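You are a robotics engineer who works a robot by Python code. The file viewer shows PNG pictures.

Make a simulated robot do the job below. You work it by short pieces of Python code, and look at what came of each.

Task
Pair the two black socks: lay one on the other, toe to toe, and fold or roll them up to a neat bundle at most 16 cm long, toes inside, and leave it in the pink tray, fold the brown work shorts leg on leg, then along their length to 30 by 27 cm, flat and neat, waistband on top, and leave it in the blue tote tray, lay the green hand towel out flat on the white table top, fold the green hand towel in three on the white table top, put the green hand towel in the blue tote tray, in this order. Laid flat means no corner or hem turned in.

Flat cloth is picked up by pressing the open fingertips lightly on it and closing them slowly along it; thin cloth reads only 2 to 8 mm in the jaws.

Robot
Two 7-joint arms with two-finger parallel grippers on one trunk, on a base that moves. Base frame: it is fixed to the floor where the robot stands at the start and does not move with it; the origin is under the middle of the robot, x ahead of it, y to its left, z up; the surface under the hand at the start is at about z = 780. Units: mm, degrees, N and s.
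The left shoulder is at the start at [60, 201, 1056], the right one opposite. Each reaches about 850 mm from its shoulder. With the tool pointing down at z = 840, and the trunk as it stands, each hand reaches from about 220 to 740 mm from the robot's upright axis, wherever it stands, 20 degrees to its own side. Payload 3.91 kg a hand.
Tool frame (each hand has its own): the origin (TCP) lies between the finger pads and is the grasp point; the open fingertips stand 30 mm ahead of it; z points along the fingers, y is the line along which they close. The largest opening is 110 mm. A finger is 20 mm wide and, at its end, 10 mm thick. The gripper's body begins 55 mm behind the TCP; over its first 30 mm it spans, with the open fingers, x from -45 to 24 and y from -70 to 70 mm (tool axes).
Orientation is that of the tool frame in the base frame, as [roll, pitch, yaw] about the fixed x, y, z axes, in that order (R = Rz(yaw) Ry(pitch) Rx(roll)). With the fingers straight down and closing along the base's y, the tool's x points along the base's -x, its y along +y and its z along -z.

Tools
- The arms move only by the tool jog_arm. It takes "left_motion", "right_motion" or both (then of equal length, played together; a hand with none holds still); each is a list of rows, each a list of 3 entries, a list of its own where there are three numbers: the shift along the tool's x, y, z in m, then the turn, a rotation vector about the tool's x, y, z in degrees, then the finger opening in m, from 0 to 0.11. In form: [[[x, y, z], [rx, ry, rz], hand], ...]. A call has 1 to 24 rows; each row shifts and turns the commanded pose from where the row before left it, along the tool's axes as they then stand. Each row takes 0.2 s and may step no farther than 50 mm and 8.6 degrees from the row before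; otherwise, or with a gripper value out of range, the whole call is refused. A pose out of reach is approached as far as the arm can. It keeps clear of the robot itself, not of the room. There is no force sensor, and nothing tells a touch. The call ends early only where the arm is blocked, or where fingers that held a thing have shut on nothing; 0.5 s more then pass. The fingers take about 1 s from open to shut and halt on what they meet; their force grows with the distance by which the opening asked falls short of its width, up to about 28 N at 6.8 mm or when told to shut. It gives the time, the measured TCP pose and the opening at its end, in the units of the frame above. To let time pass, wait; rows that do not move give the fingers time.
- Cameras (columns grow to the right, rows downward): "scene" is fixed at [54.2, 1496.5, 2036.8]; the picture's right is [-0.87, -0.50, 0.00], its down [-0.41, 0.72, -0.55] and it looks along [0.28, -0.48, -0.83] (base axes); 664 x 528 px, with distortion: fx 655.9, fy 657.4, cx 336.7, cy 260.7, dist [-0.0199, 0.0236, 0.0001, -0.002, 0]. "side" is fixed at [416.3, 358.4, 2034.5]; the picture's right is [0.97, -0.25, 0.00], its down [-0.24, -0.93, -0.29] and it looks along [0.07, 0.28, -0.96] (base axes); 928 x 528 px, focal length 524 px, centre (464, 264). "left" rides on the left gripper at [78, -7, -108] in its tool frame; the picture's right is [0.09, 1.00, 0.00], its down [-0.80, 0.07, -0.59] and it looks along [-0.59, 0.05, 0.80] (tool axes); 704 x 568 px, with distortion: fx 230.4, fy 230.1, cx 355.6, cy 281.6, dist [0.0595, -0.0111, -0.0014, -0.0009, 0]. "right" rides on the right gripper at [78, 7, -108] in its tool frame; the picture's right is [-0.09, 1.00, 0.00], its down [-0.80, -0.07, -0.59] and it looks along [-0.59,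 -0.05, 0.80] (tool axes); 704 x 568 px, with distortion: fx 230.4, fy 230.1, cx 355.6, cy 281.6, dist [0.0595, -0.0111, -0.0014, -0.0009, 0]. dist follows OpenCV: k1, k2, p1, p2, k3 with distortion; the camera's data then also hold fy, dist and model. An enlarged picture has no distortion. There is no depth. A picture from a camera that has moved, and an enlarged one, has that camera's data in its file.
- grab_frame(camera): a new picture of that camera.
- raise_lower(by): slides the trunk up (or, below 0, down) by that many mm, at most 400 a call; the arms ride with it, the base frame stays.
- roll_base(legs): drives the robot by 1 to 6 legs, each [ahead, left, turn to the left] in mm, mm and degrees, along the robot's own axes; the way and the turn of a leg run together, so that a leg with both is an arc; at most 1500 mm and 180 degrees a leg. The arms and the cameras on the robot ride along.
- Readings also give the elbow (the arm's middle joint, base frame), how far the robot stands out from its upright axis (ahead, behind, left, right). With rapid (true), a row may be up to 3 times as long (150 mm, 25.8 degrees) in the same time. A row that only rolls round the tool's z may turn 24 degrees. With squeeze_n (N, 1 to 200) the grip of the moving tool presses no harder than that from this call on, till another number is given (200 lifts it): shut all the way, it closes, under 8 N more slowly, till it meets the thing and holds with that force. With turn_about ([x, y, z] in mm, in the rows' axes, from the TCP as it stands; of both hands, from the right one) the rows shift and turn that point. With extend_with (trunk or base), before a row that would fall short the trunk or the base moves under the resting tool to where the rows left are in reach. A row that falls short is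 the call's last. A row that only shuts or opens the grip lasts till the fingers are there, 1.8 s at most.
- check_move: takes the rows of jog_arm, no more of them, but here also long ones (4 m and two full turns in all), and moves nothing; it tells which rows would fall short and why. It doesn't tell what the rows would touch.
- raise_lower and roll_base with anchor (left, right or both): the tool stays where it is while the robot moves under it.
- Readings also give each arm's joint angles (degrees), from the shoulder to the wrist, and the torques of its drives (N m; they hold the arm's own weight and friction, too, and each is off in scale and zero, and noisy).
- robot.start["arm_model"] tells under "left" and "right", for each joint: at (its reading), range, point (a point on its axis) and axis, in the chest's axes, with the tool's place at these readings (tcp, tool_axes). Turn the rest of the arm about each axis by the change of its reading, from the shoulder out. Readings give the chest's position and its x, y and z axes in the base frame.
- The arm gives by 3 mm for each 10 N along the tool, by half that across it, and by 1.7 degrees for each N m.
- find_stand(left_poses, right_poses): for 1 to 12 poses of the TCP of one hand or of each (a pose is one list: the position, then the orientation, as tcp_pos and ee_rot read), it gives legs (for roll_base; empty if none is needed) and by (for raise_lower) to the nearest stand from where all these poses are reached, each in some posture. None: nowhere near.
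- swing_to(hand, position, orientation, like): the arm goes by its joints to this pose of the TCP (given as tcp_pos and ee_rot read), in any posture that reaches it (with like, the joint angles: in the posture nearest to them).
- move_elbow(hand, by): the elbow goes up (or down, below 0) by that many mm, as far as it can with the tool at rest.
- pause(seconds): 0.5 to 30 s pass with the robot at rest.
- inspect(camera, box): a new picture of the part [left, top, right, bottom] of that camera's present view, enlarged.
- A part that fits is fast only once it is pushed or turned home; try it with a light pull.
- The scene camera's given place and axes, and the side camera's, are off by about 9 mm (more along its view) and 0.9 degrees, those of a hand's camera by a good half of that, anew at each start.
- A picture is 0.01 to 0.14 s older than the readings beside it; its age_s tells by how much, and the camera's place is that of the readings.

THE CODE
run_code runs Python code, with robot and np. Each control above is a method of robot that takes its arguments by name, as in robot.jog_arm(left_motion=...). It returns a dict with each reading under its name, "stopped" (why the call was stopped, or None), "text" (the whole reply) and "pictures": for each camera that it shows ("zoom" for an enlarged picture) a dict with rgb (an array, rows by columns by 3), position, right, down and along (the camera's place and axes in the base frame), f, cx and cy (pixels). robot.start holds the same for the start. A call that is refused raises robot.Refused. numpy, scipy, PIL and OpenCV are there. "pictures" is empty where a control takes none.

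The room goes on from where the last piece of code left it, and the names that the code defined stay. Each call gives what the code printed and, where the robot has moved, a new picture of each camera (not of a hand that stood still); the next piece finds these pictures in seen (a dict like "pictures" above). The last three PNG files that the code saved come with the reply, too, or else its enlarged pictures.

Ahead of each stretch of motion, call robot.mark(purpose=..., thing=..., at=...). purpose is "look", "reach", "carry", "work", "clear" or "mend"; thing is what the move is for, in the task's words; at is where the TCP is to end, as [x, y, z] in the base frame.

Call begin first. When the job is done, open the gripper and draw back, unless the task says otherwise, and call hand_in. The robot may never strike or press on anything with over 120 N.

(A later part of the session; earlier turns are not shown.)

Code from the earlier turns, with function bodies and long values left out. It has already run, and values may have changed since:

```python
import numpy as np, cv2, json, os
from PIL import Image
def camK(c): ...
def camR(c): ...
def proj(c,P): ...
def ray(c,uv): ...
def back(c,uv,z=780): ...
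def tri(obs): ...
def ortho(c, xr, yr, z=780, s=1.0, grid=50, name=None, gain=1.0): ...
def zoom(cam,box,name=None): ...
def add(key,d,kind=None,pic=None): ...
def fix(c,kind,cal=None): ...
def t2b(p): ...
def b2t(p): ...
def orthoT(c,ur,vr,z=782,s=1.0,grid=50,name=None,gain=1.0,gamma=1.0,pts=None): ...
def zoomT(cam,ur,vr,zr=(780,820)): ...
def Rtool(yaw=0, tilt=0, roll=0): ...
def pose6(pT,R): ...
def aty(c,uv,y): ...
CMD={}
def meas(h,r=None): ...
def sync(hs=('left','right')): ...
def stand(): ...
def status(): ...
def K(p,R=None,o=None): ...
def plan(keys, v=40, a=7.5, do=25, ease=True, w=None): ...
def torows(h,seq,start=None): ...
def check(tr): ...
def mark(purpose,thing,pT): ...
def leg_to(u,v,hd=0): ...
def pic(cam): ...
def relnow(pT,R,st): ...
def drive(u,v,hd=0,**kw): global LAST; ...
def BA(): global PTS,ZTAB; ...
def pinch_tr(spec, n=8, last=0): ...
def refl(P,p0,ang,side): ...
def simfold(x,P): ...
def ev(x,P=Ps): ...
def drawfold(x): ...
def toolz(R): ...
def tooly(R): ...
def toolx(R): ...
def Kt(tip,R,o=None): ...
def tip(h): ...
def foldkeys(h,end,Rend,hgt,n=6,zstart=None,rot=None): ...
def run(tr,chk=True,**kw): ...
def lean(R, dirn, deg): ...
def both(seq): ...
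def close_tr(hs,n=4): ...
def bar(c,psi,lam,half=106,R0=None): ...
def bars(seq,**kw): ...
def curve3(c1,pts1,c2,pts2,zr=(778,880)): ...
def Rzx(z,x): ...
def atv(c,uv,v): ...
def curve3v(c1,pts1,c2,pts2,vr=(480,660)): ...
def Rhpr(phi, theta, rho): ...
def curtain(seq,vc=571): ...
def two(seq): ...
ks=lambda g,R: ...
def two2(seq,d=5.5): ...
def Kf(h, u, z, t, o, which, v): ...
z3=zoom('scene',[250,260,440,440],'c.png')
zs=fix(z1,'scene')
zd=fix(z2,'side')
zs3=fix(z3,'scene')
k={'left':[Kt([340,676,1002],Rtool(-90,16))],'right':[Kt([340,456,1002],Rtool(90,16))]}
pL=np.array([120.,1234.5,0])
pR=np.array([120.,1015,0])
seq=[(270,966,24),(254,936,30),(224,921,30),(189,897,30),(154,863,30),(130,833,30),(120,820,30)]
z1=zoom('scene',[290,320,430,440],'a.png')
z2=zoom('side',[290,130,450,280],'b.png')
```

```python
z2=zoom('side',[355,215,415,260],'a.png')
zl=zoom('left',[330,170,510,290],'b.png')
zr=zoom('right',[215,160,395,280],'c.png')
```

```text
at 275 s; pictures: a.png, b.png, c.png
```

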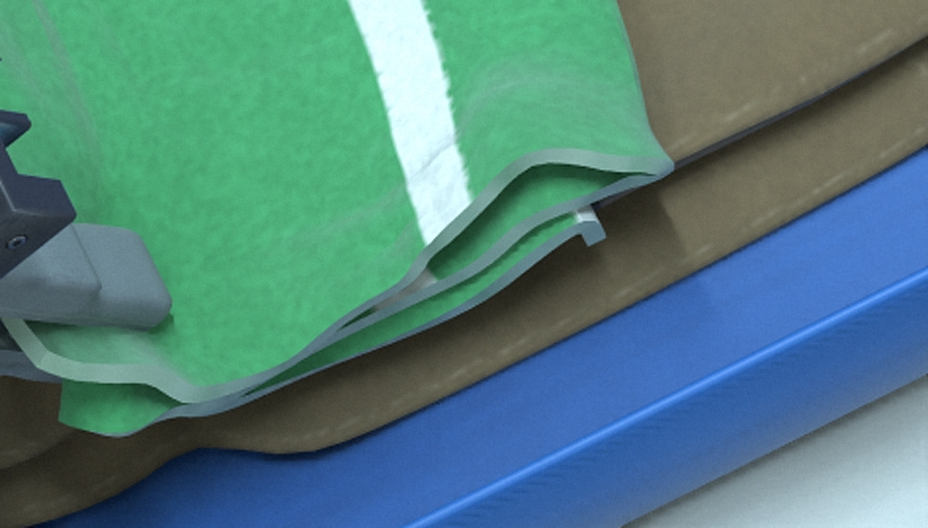

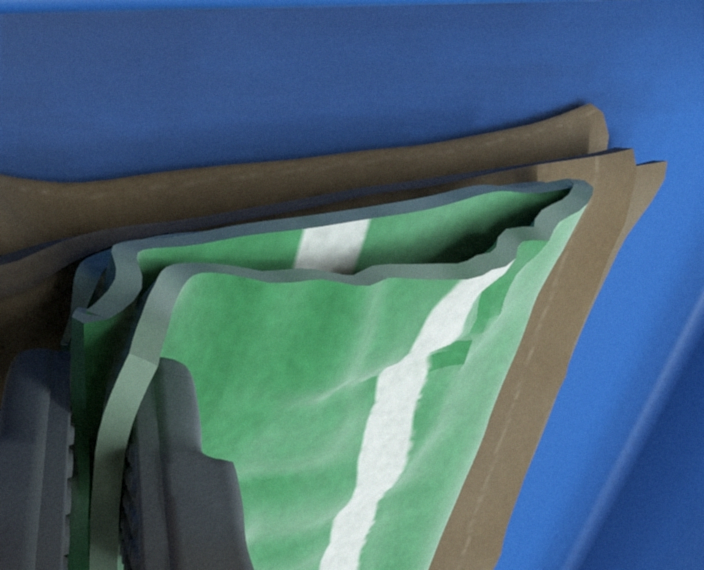

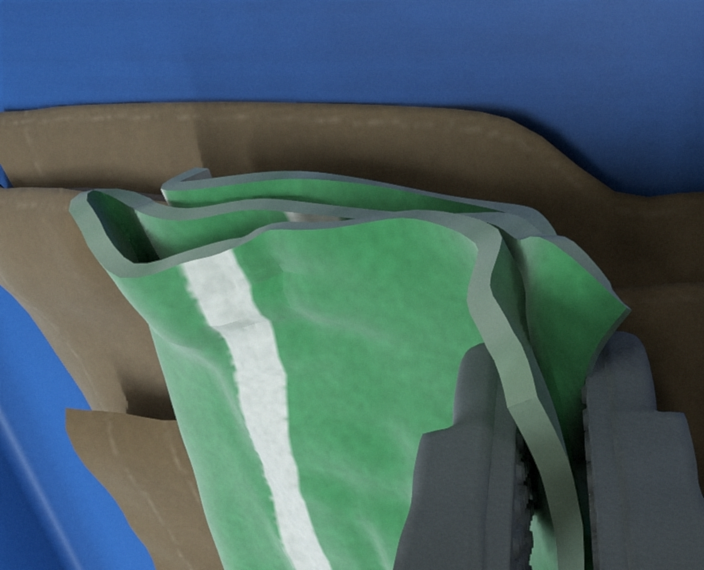

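```python
mark('carry','green hand towel',[96,1125,847])
run(plan(two2([(109,820,27)],d=0),v=7,a=3))
mark('clear','green hand towel',[85,1125,852])
k={}
for h,v in (('left',pL[1]),('right',pR[1])):
    k[h]=[Kf(h,104,818,27,20,-1,v),Kf(h,99,818,25,30,-1,v),Kf(h,80,817.5,16,40,-1,v),Kf(h,62,819,7,48,-1,v)]
    CMD[h]=type(CMD[h])([CMD[h][0],CMD[h][1],8.5])
run(plan(k,v=10,a=5,do=9))
status()
z1=zoom('scene',[290,320,430,440],'a.png')
zl=zoom('left',[270,170,510,330],'b.png')
zr=zoom('right',[205,160,445,320],'c.png')
```

```text
left T [  82.6 1234.   852.6] err [ 0.5 -0.5  0.9] ang 0.2 open 48.3 q [-44  41 -28 128 -13  15 -57] tq [-3.3, -9.28, -1.16, -3.15, -0.03, -0.21, 0.06]
right T [  82.6 1014.1  851.5] err [ 0.5 -0.9 -0.2] ang 0.2 open 48.5 q [-50  44 -41 129  23  15 -95] tq [-2.76, -7.57, -0.94, -3.32, 0.19, -0.03, -0.03]
stand [-271.7 1133.5] 0.5 chest z 1055.0 t 279.3 stopped None
at 279 s; pictures: scene, right, left, side, a.png, b.png, c.png
```

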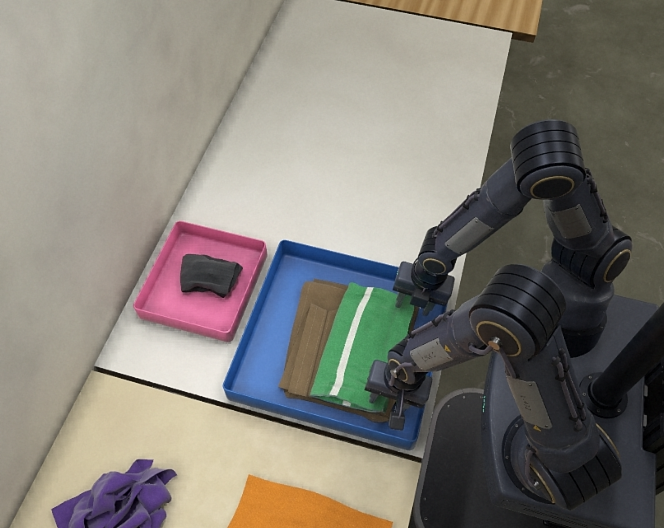

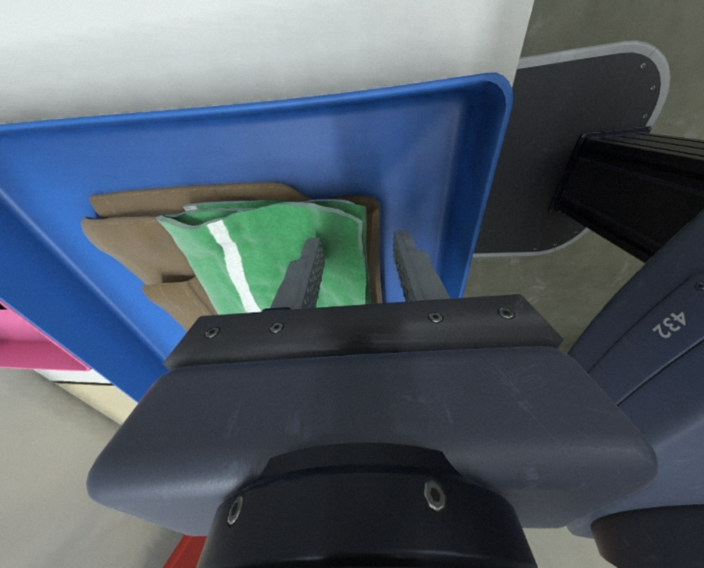

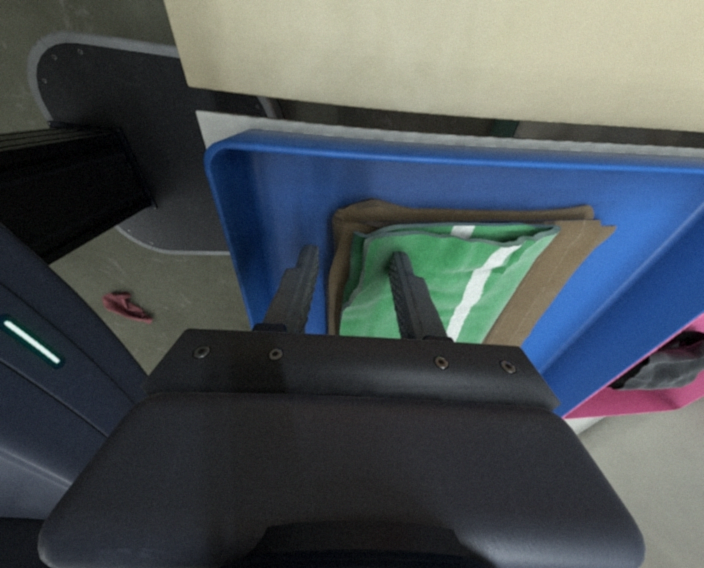

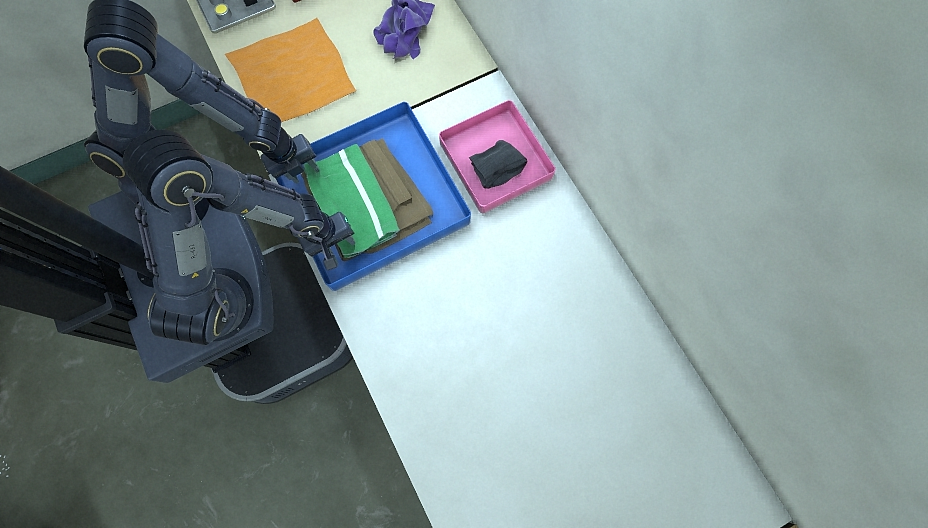

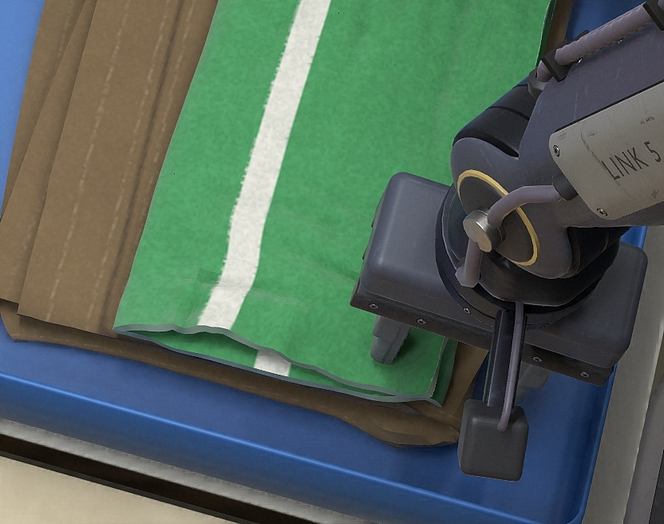

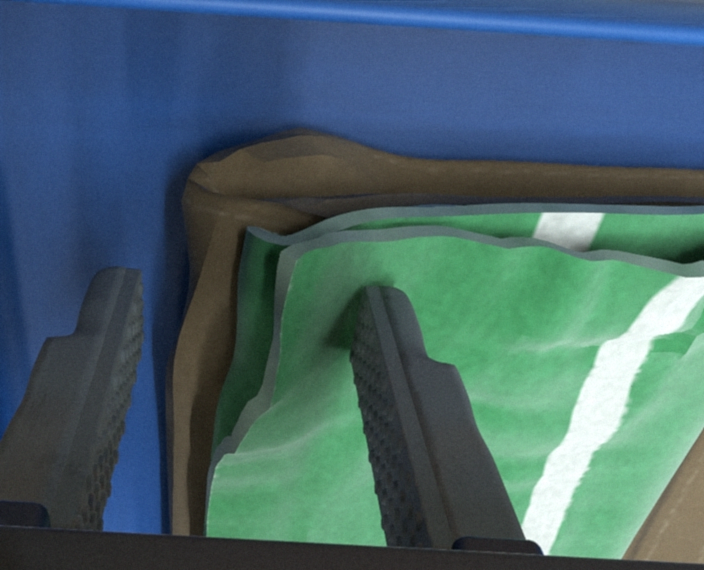

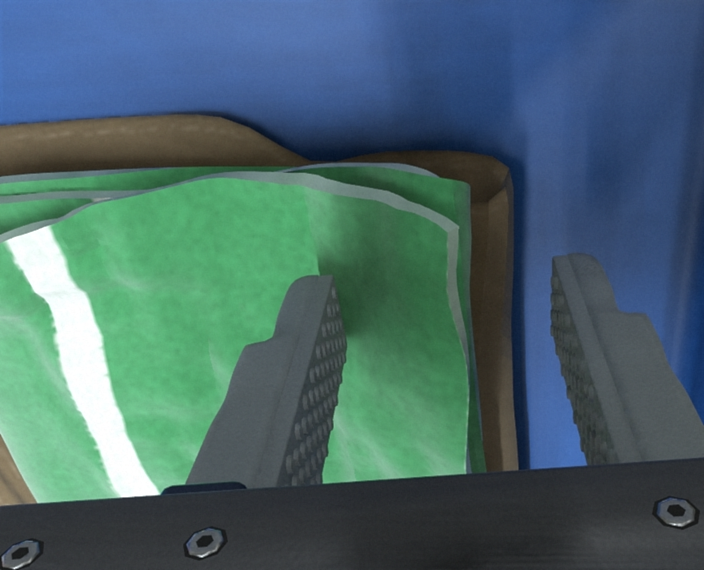

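```python
mark('clear','green hand towel',[60,1125,1030])
k={'left':[Kt([86,1234.5,865],Rtool(-90,5),50),Kt([78,1255,930],Rtool(-90,3),75),Kt([60,1300,1000],Rtool(-90,0),95)],
   'right':[Kt([86,1015,865],Rtool(90,5),50),Kt([78,995,930],Rtool(90,3),75),Kt([60,950,1000],Rtool(90,0),95)]}
run(plan(k,v=[22,36,40]))
robot.pause(seconds=1.5)
status()
z1=zoom('scene',[130,210,460,450],'a.png')
z2=zoom('side',[270,85,570,300],'b.png')
zd=fix(z2,'side'); zs=fix(z1,'scene')
a=orthoT(zd,(0,680),(910,1320),z=810,s=1.25,grid=50); b=orthoT(zs,(0,680),(910,1320),z=810,s=1.25,grid=50)
Image.fromarray(np.hstack([a,b])).save('c.png')
```

```text
left T [  60.1 1298.3 1030.3] err [ 0.1 -1.7  0.3] ang 0.2 open 94.9 q [-51   7 -34 120 -18  62 -64] tq [-2.22, -2.39, 0.57, -6.37, 0.03, -0.13, 0.07]
right T [  61.   948.9 1029.6] err [ 1.  -1.1 -0.4] ang 0.2 open 94.9 q [-88  18 -84 120  -3  59 -84] tq [-1.12, 0.58, -0.01, -5.85, 0.12, -0.01, -0.03]
stand [-271.7 1133.5] 0.5 chest z 1055.2 t 281.7 stopped None
at 283 s; pictures: scene, right, left, side, a.png, b.png, c.png
```

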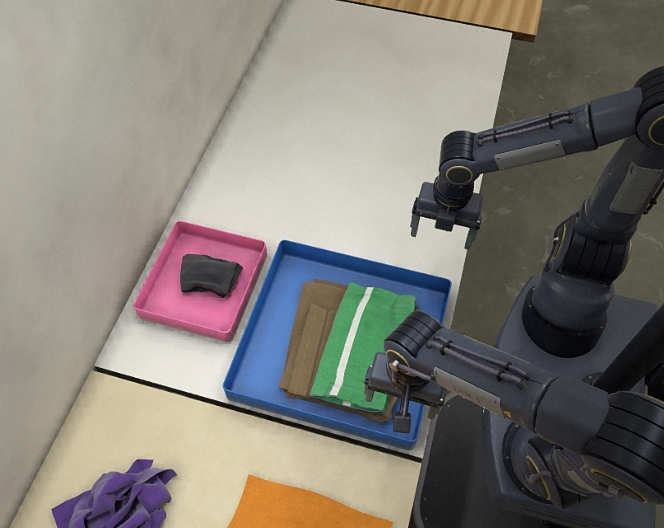

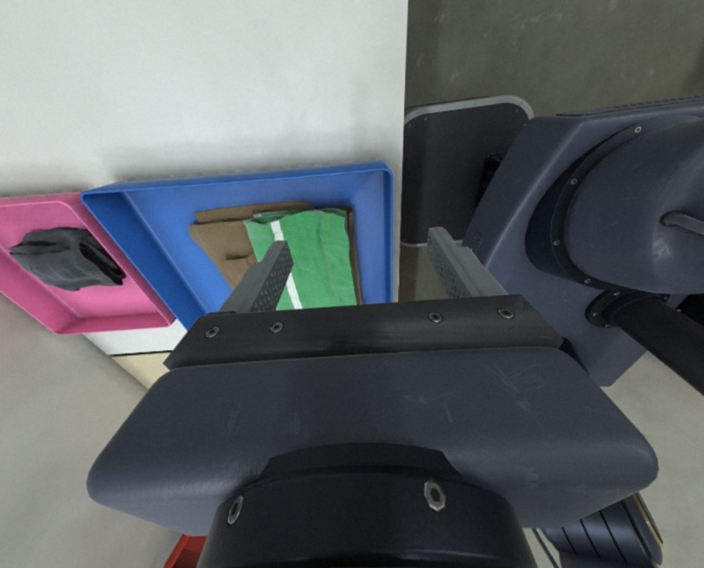

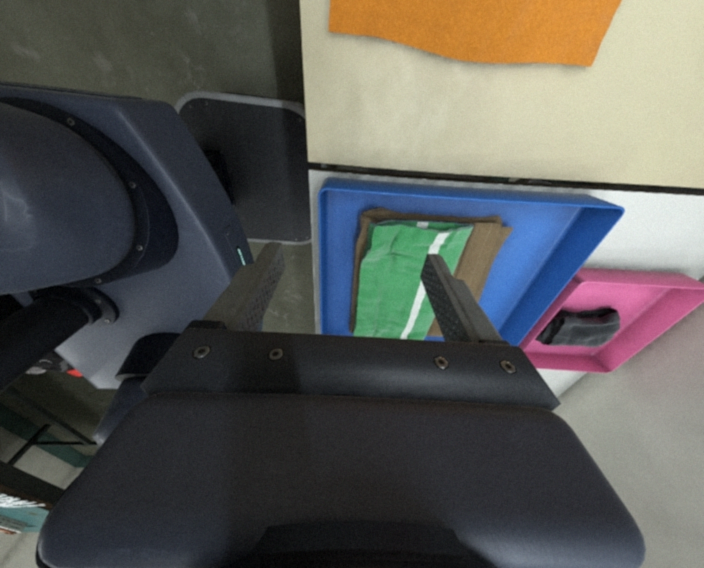

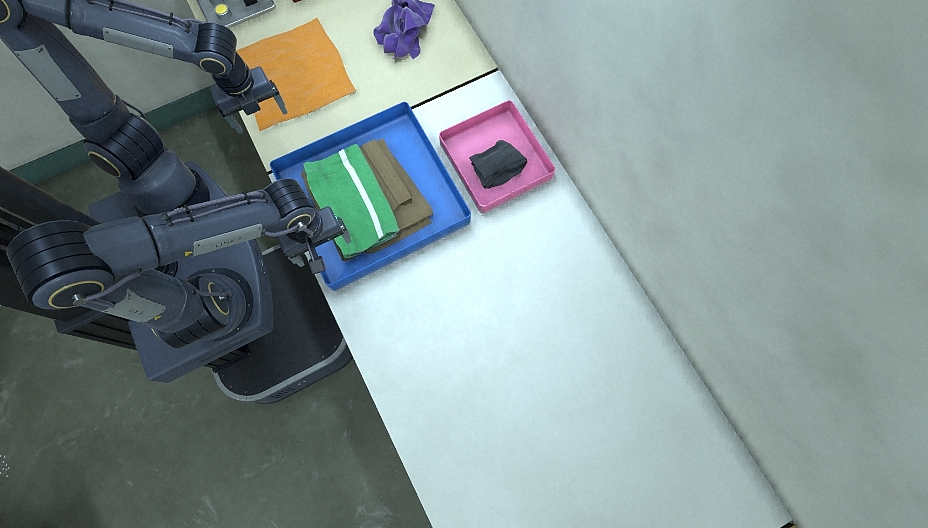

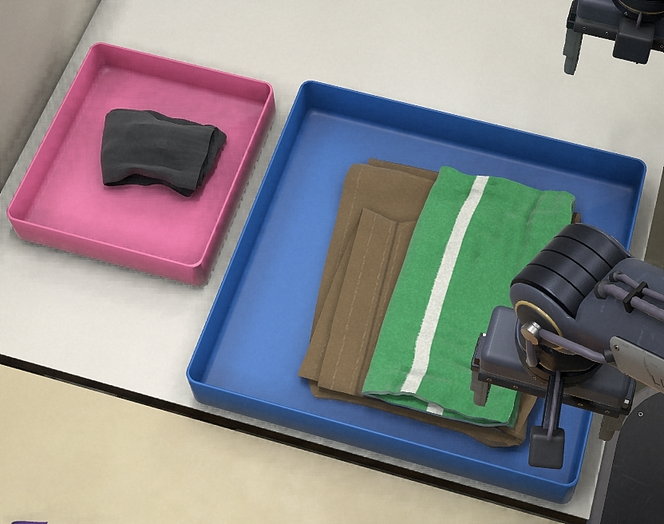

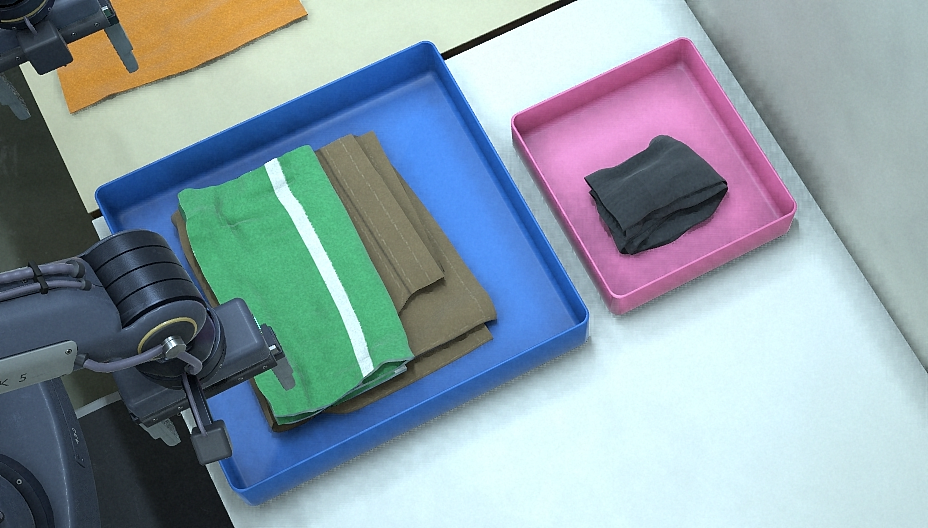

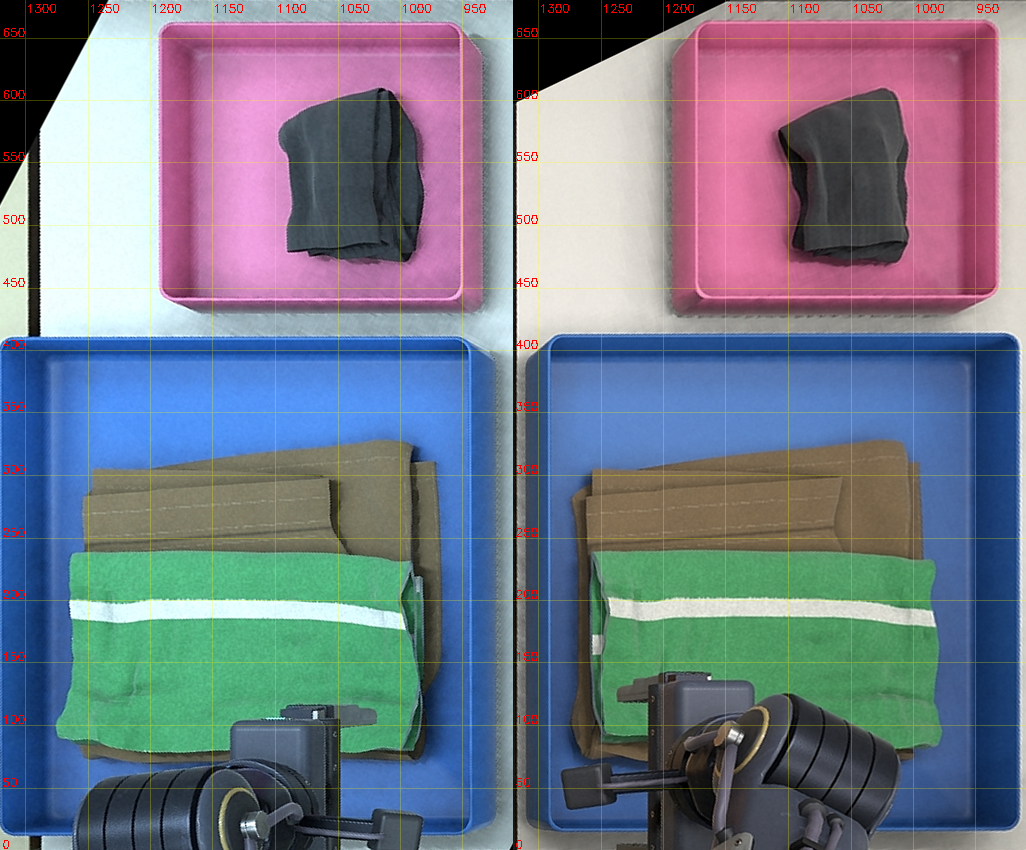

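```python
z2=zoom('side',[335,210,415,270],'a.png')
z1=zoom('scene',[300,370,400,430],'b.png')
p0=robot.start['pictures']['side']['rgb']; p1=robot.grab_frame(camera='side')['pictures']['side']['rgb']
Image.fromarray(np.vstack([p0[0:330,180:680],p1[0:330,180:680]])).save('c.png')
```

```text
at 283 s; pictures: a.png, b.png, c.png
```

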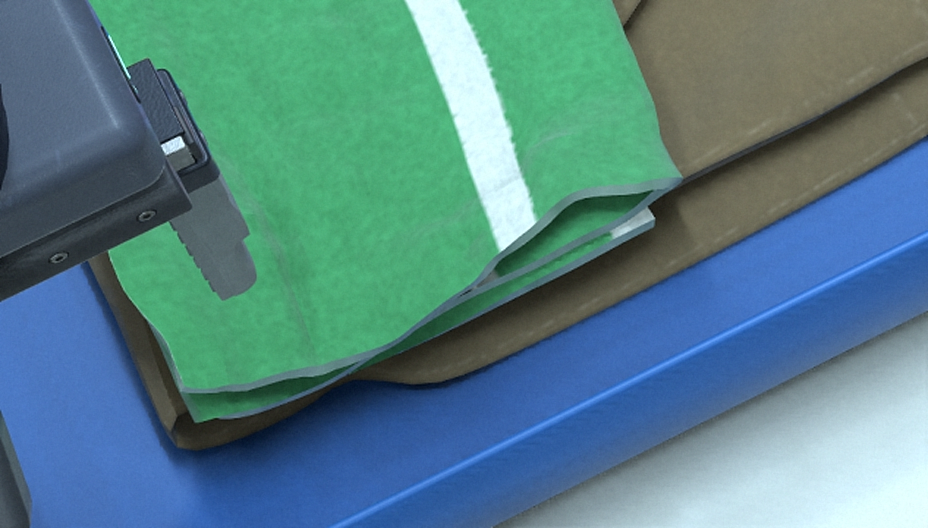

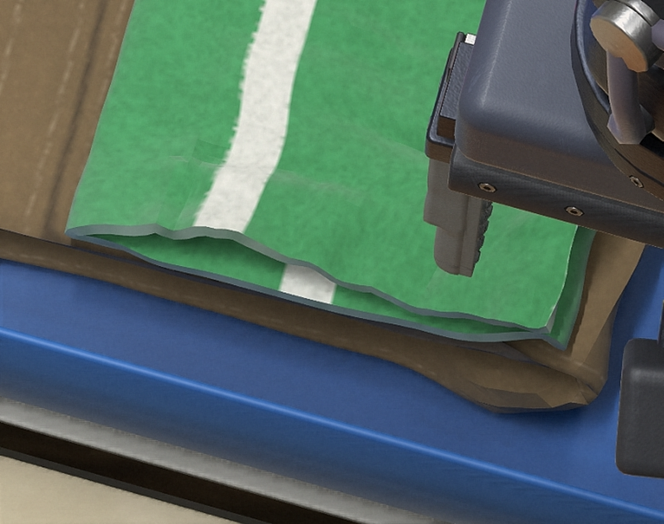

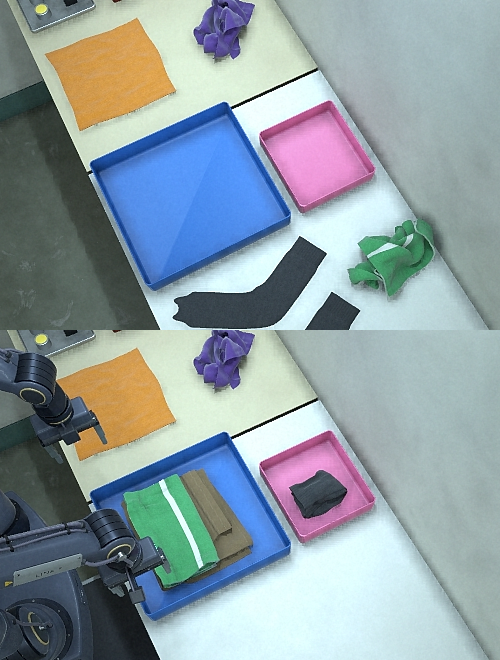

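Request:
hand_in()

```text
Handed in.
```

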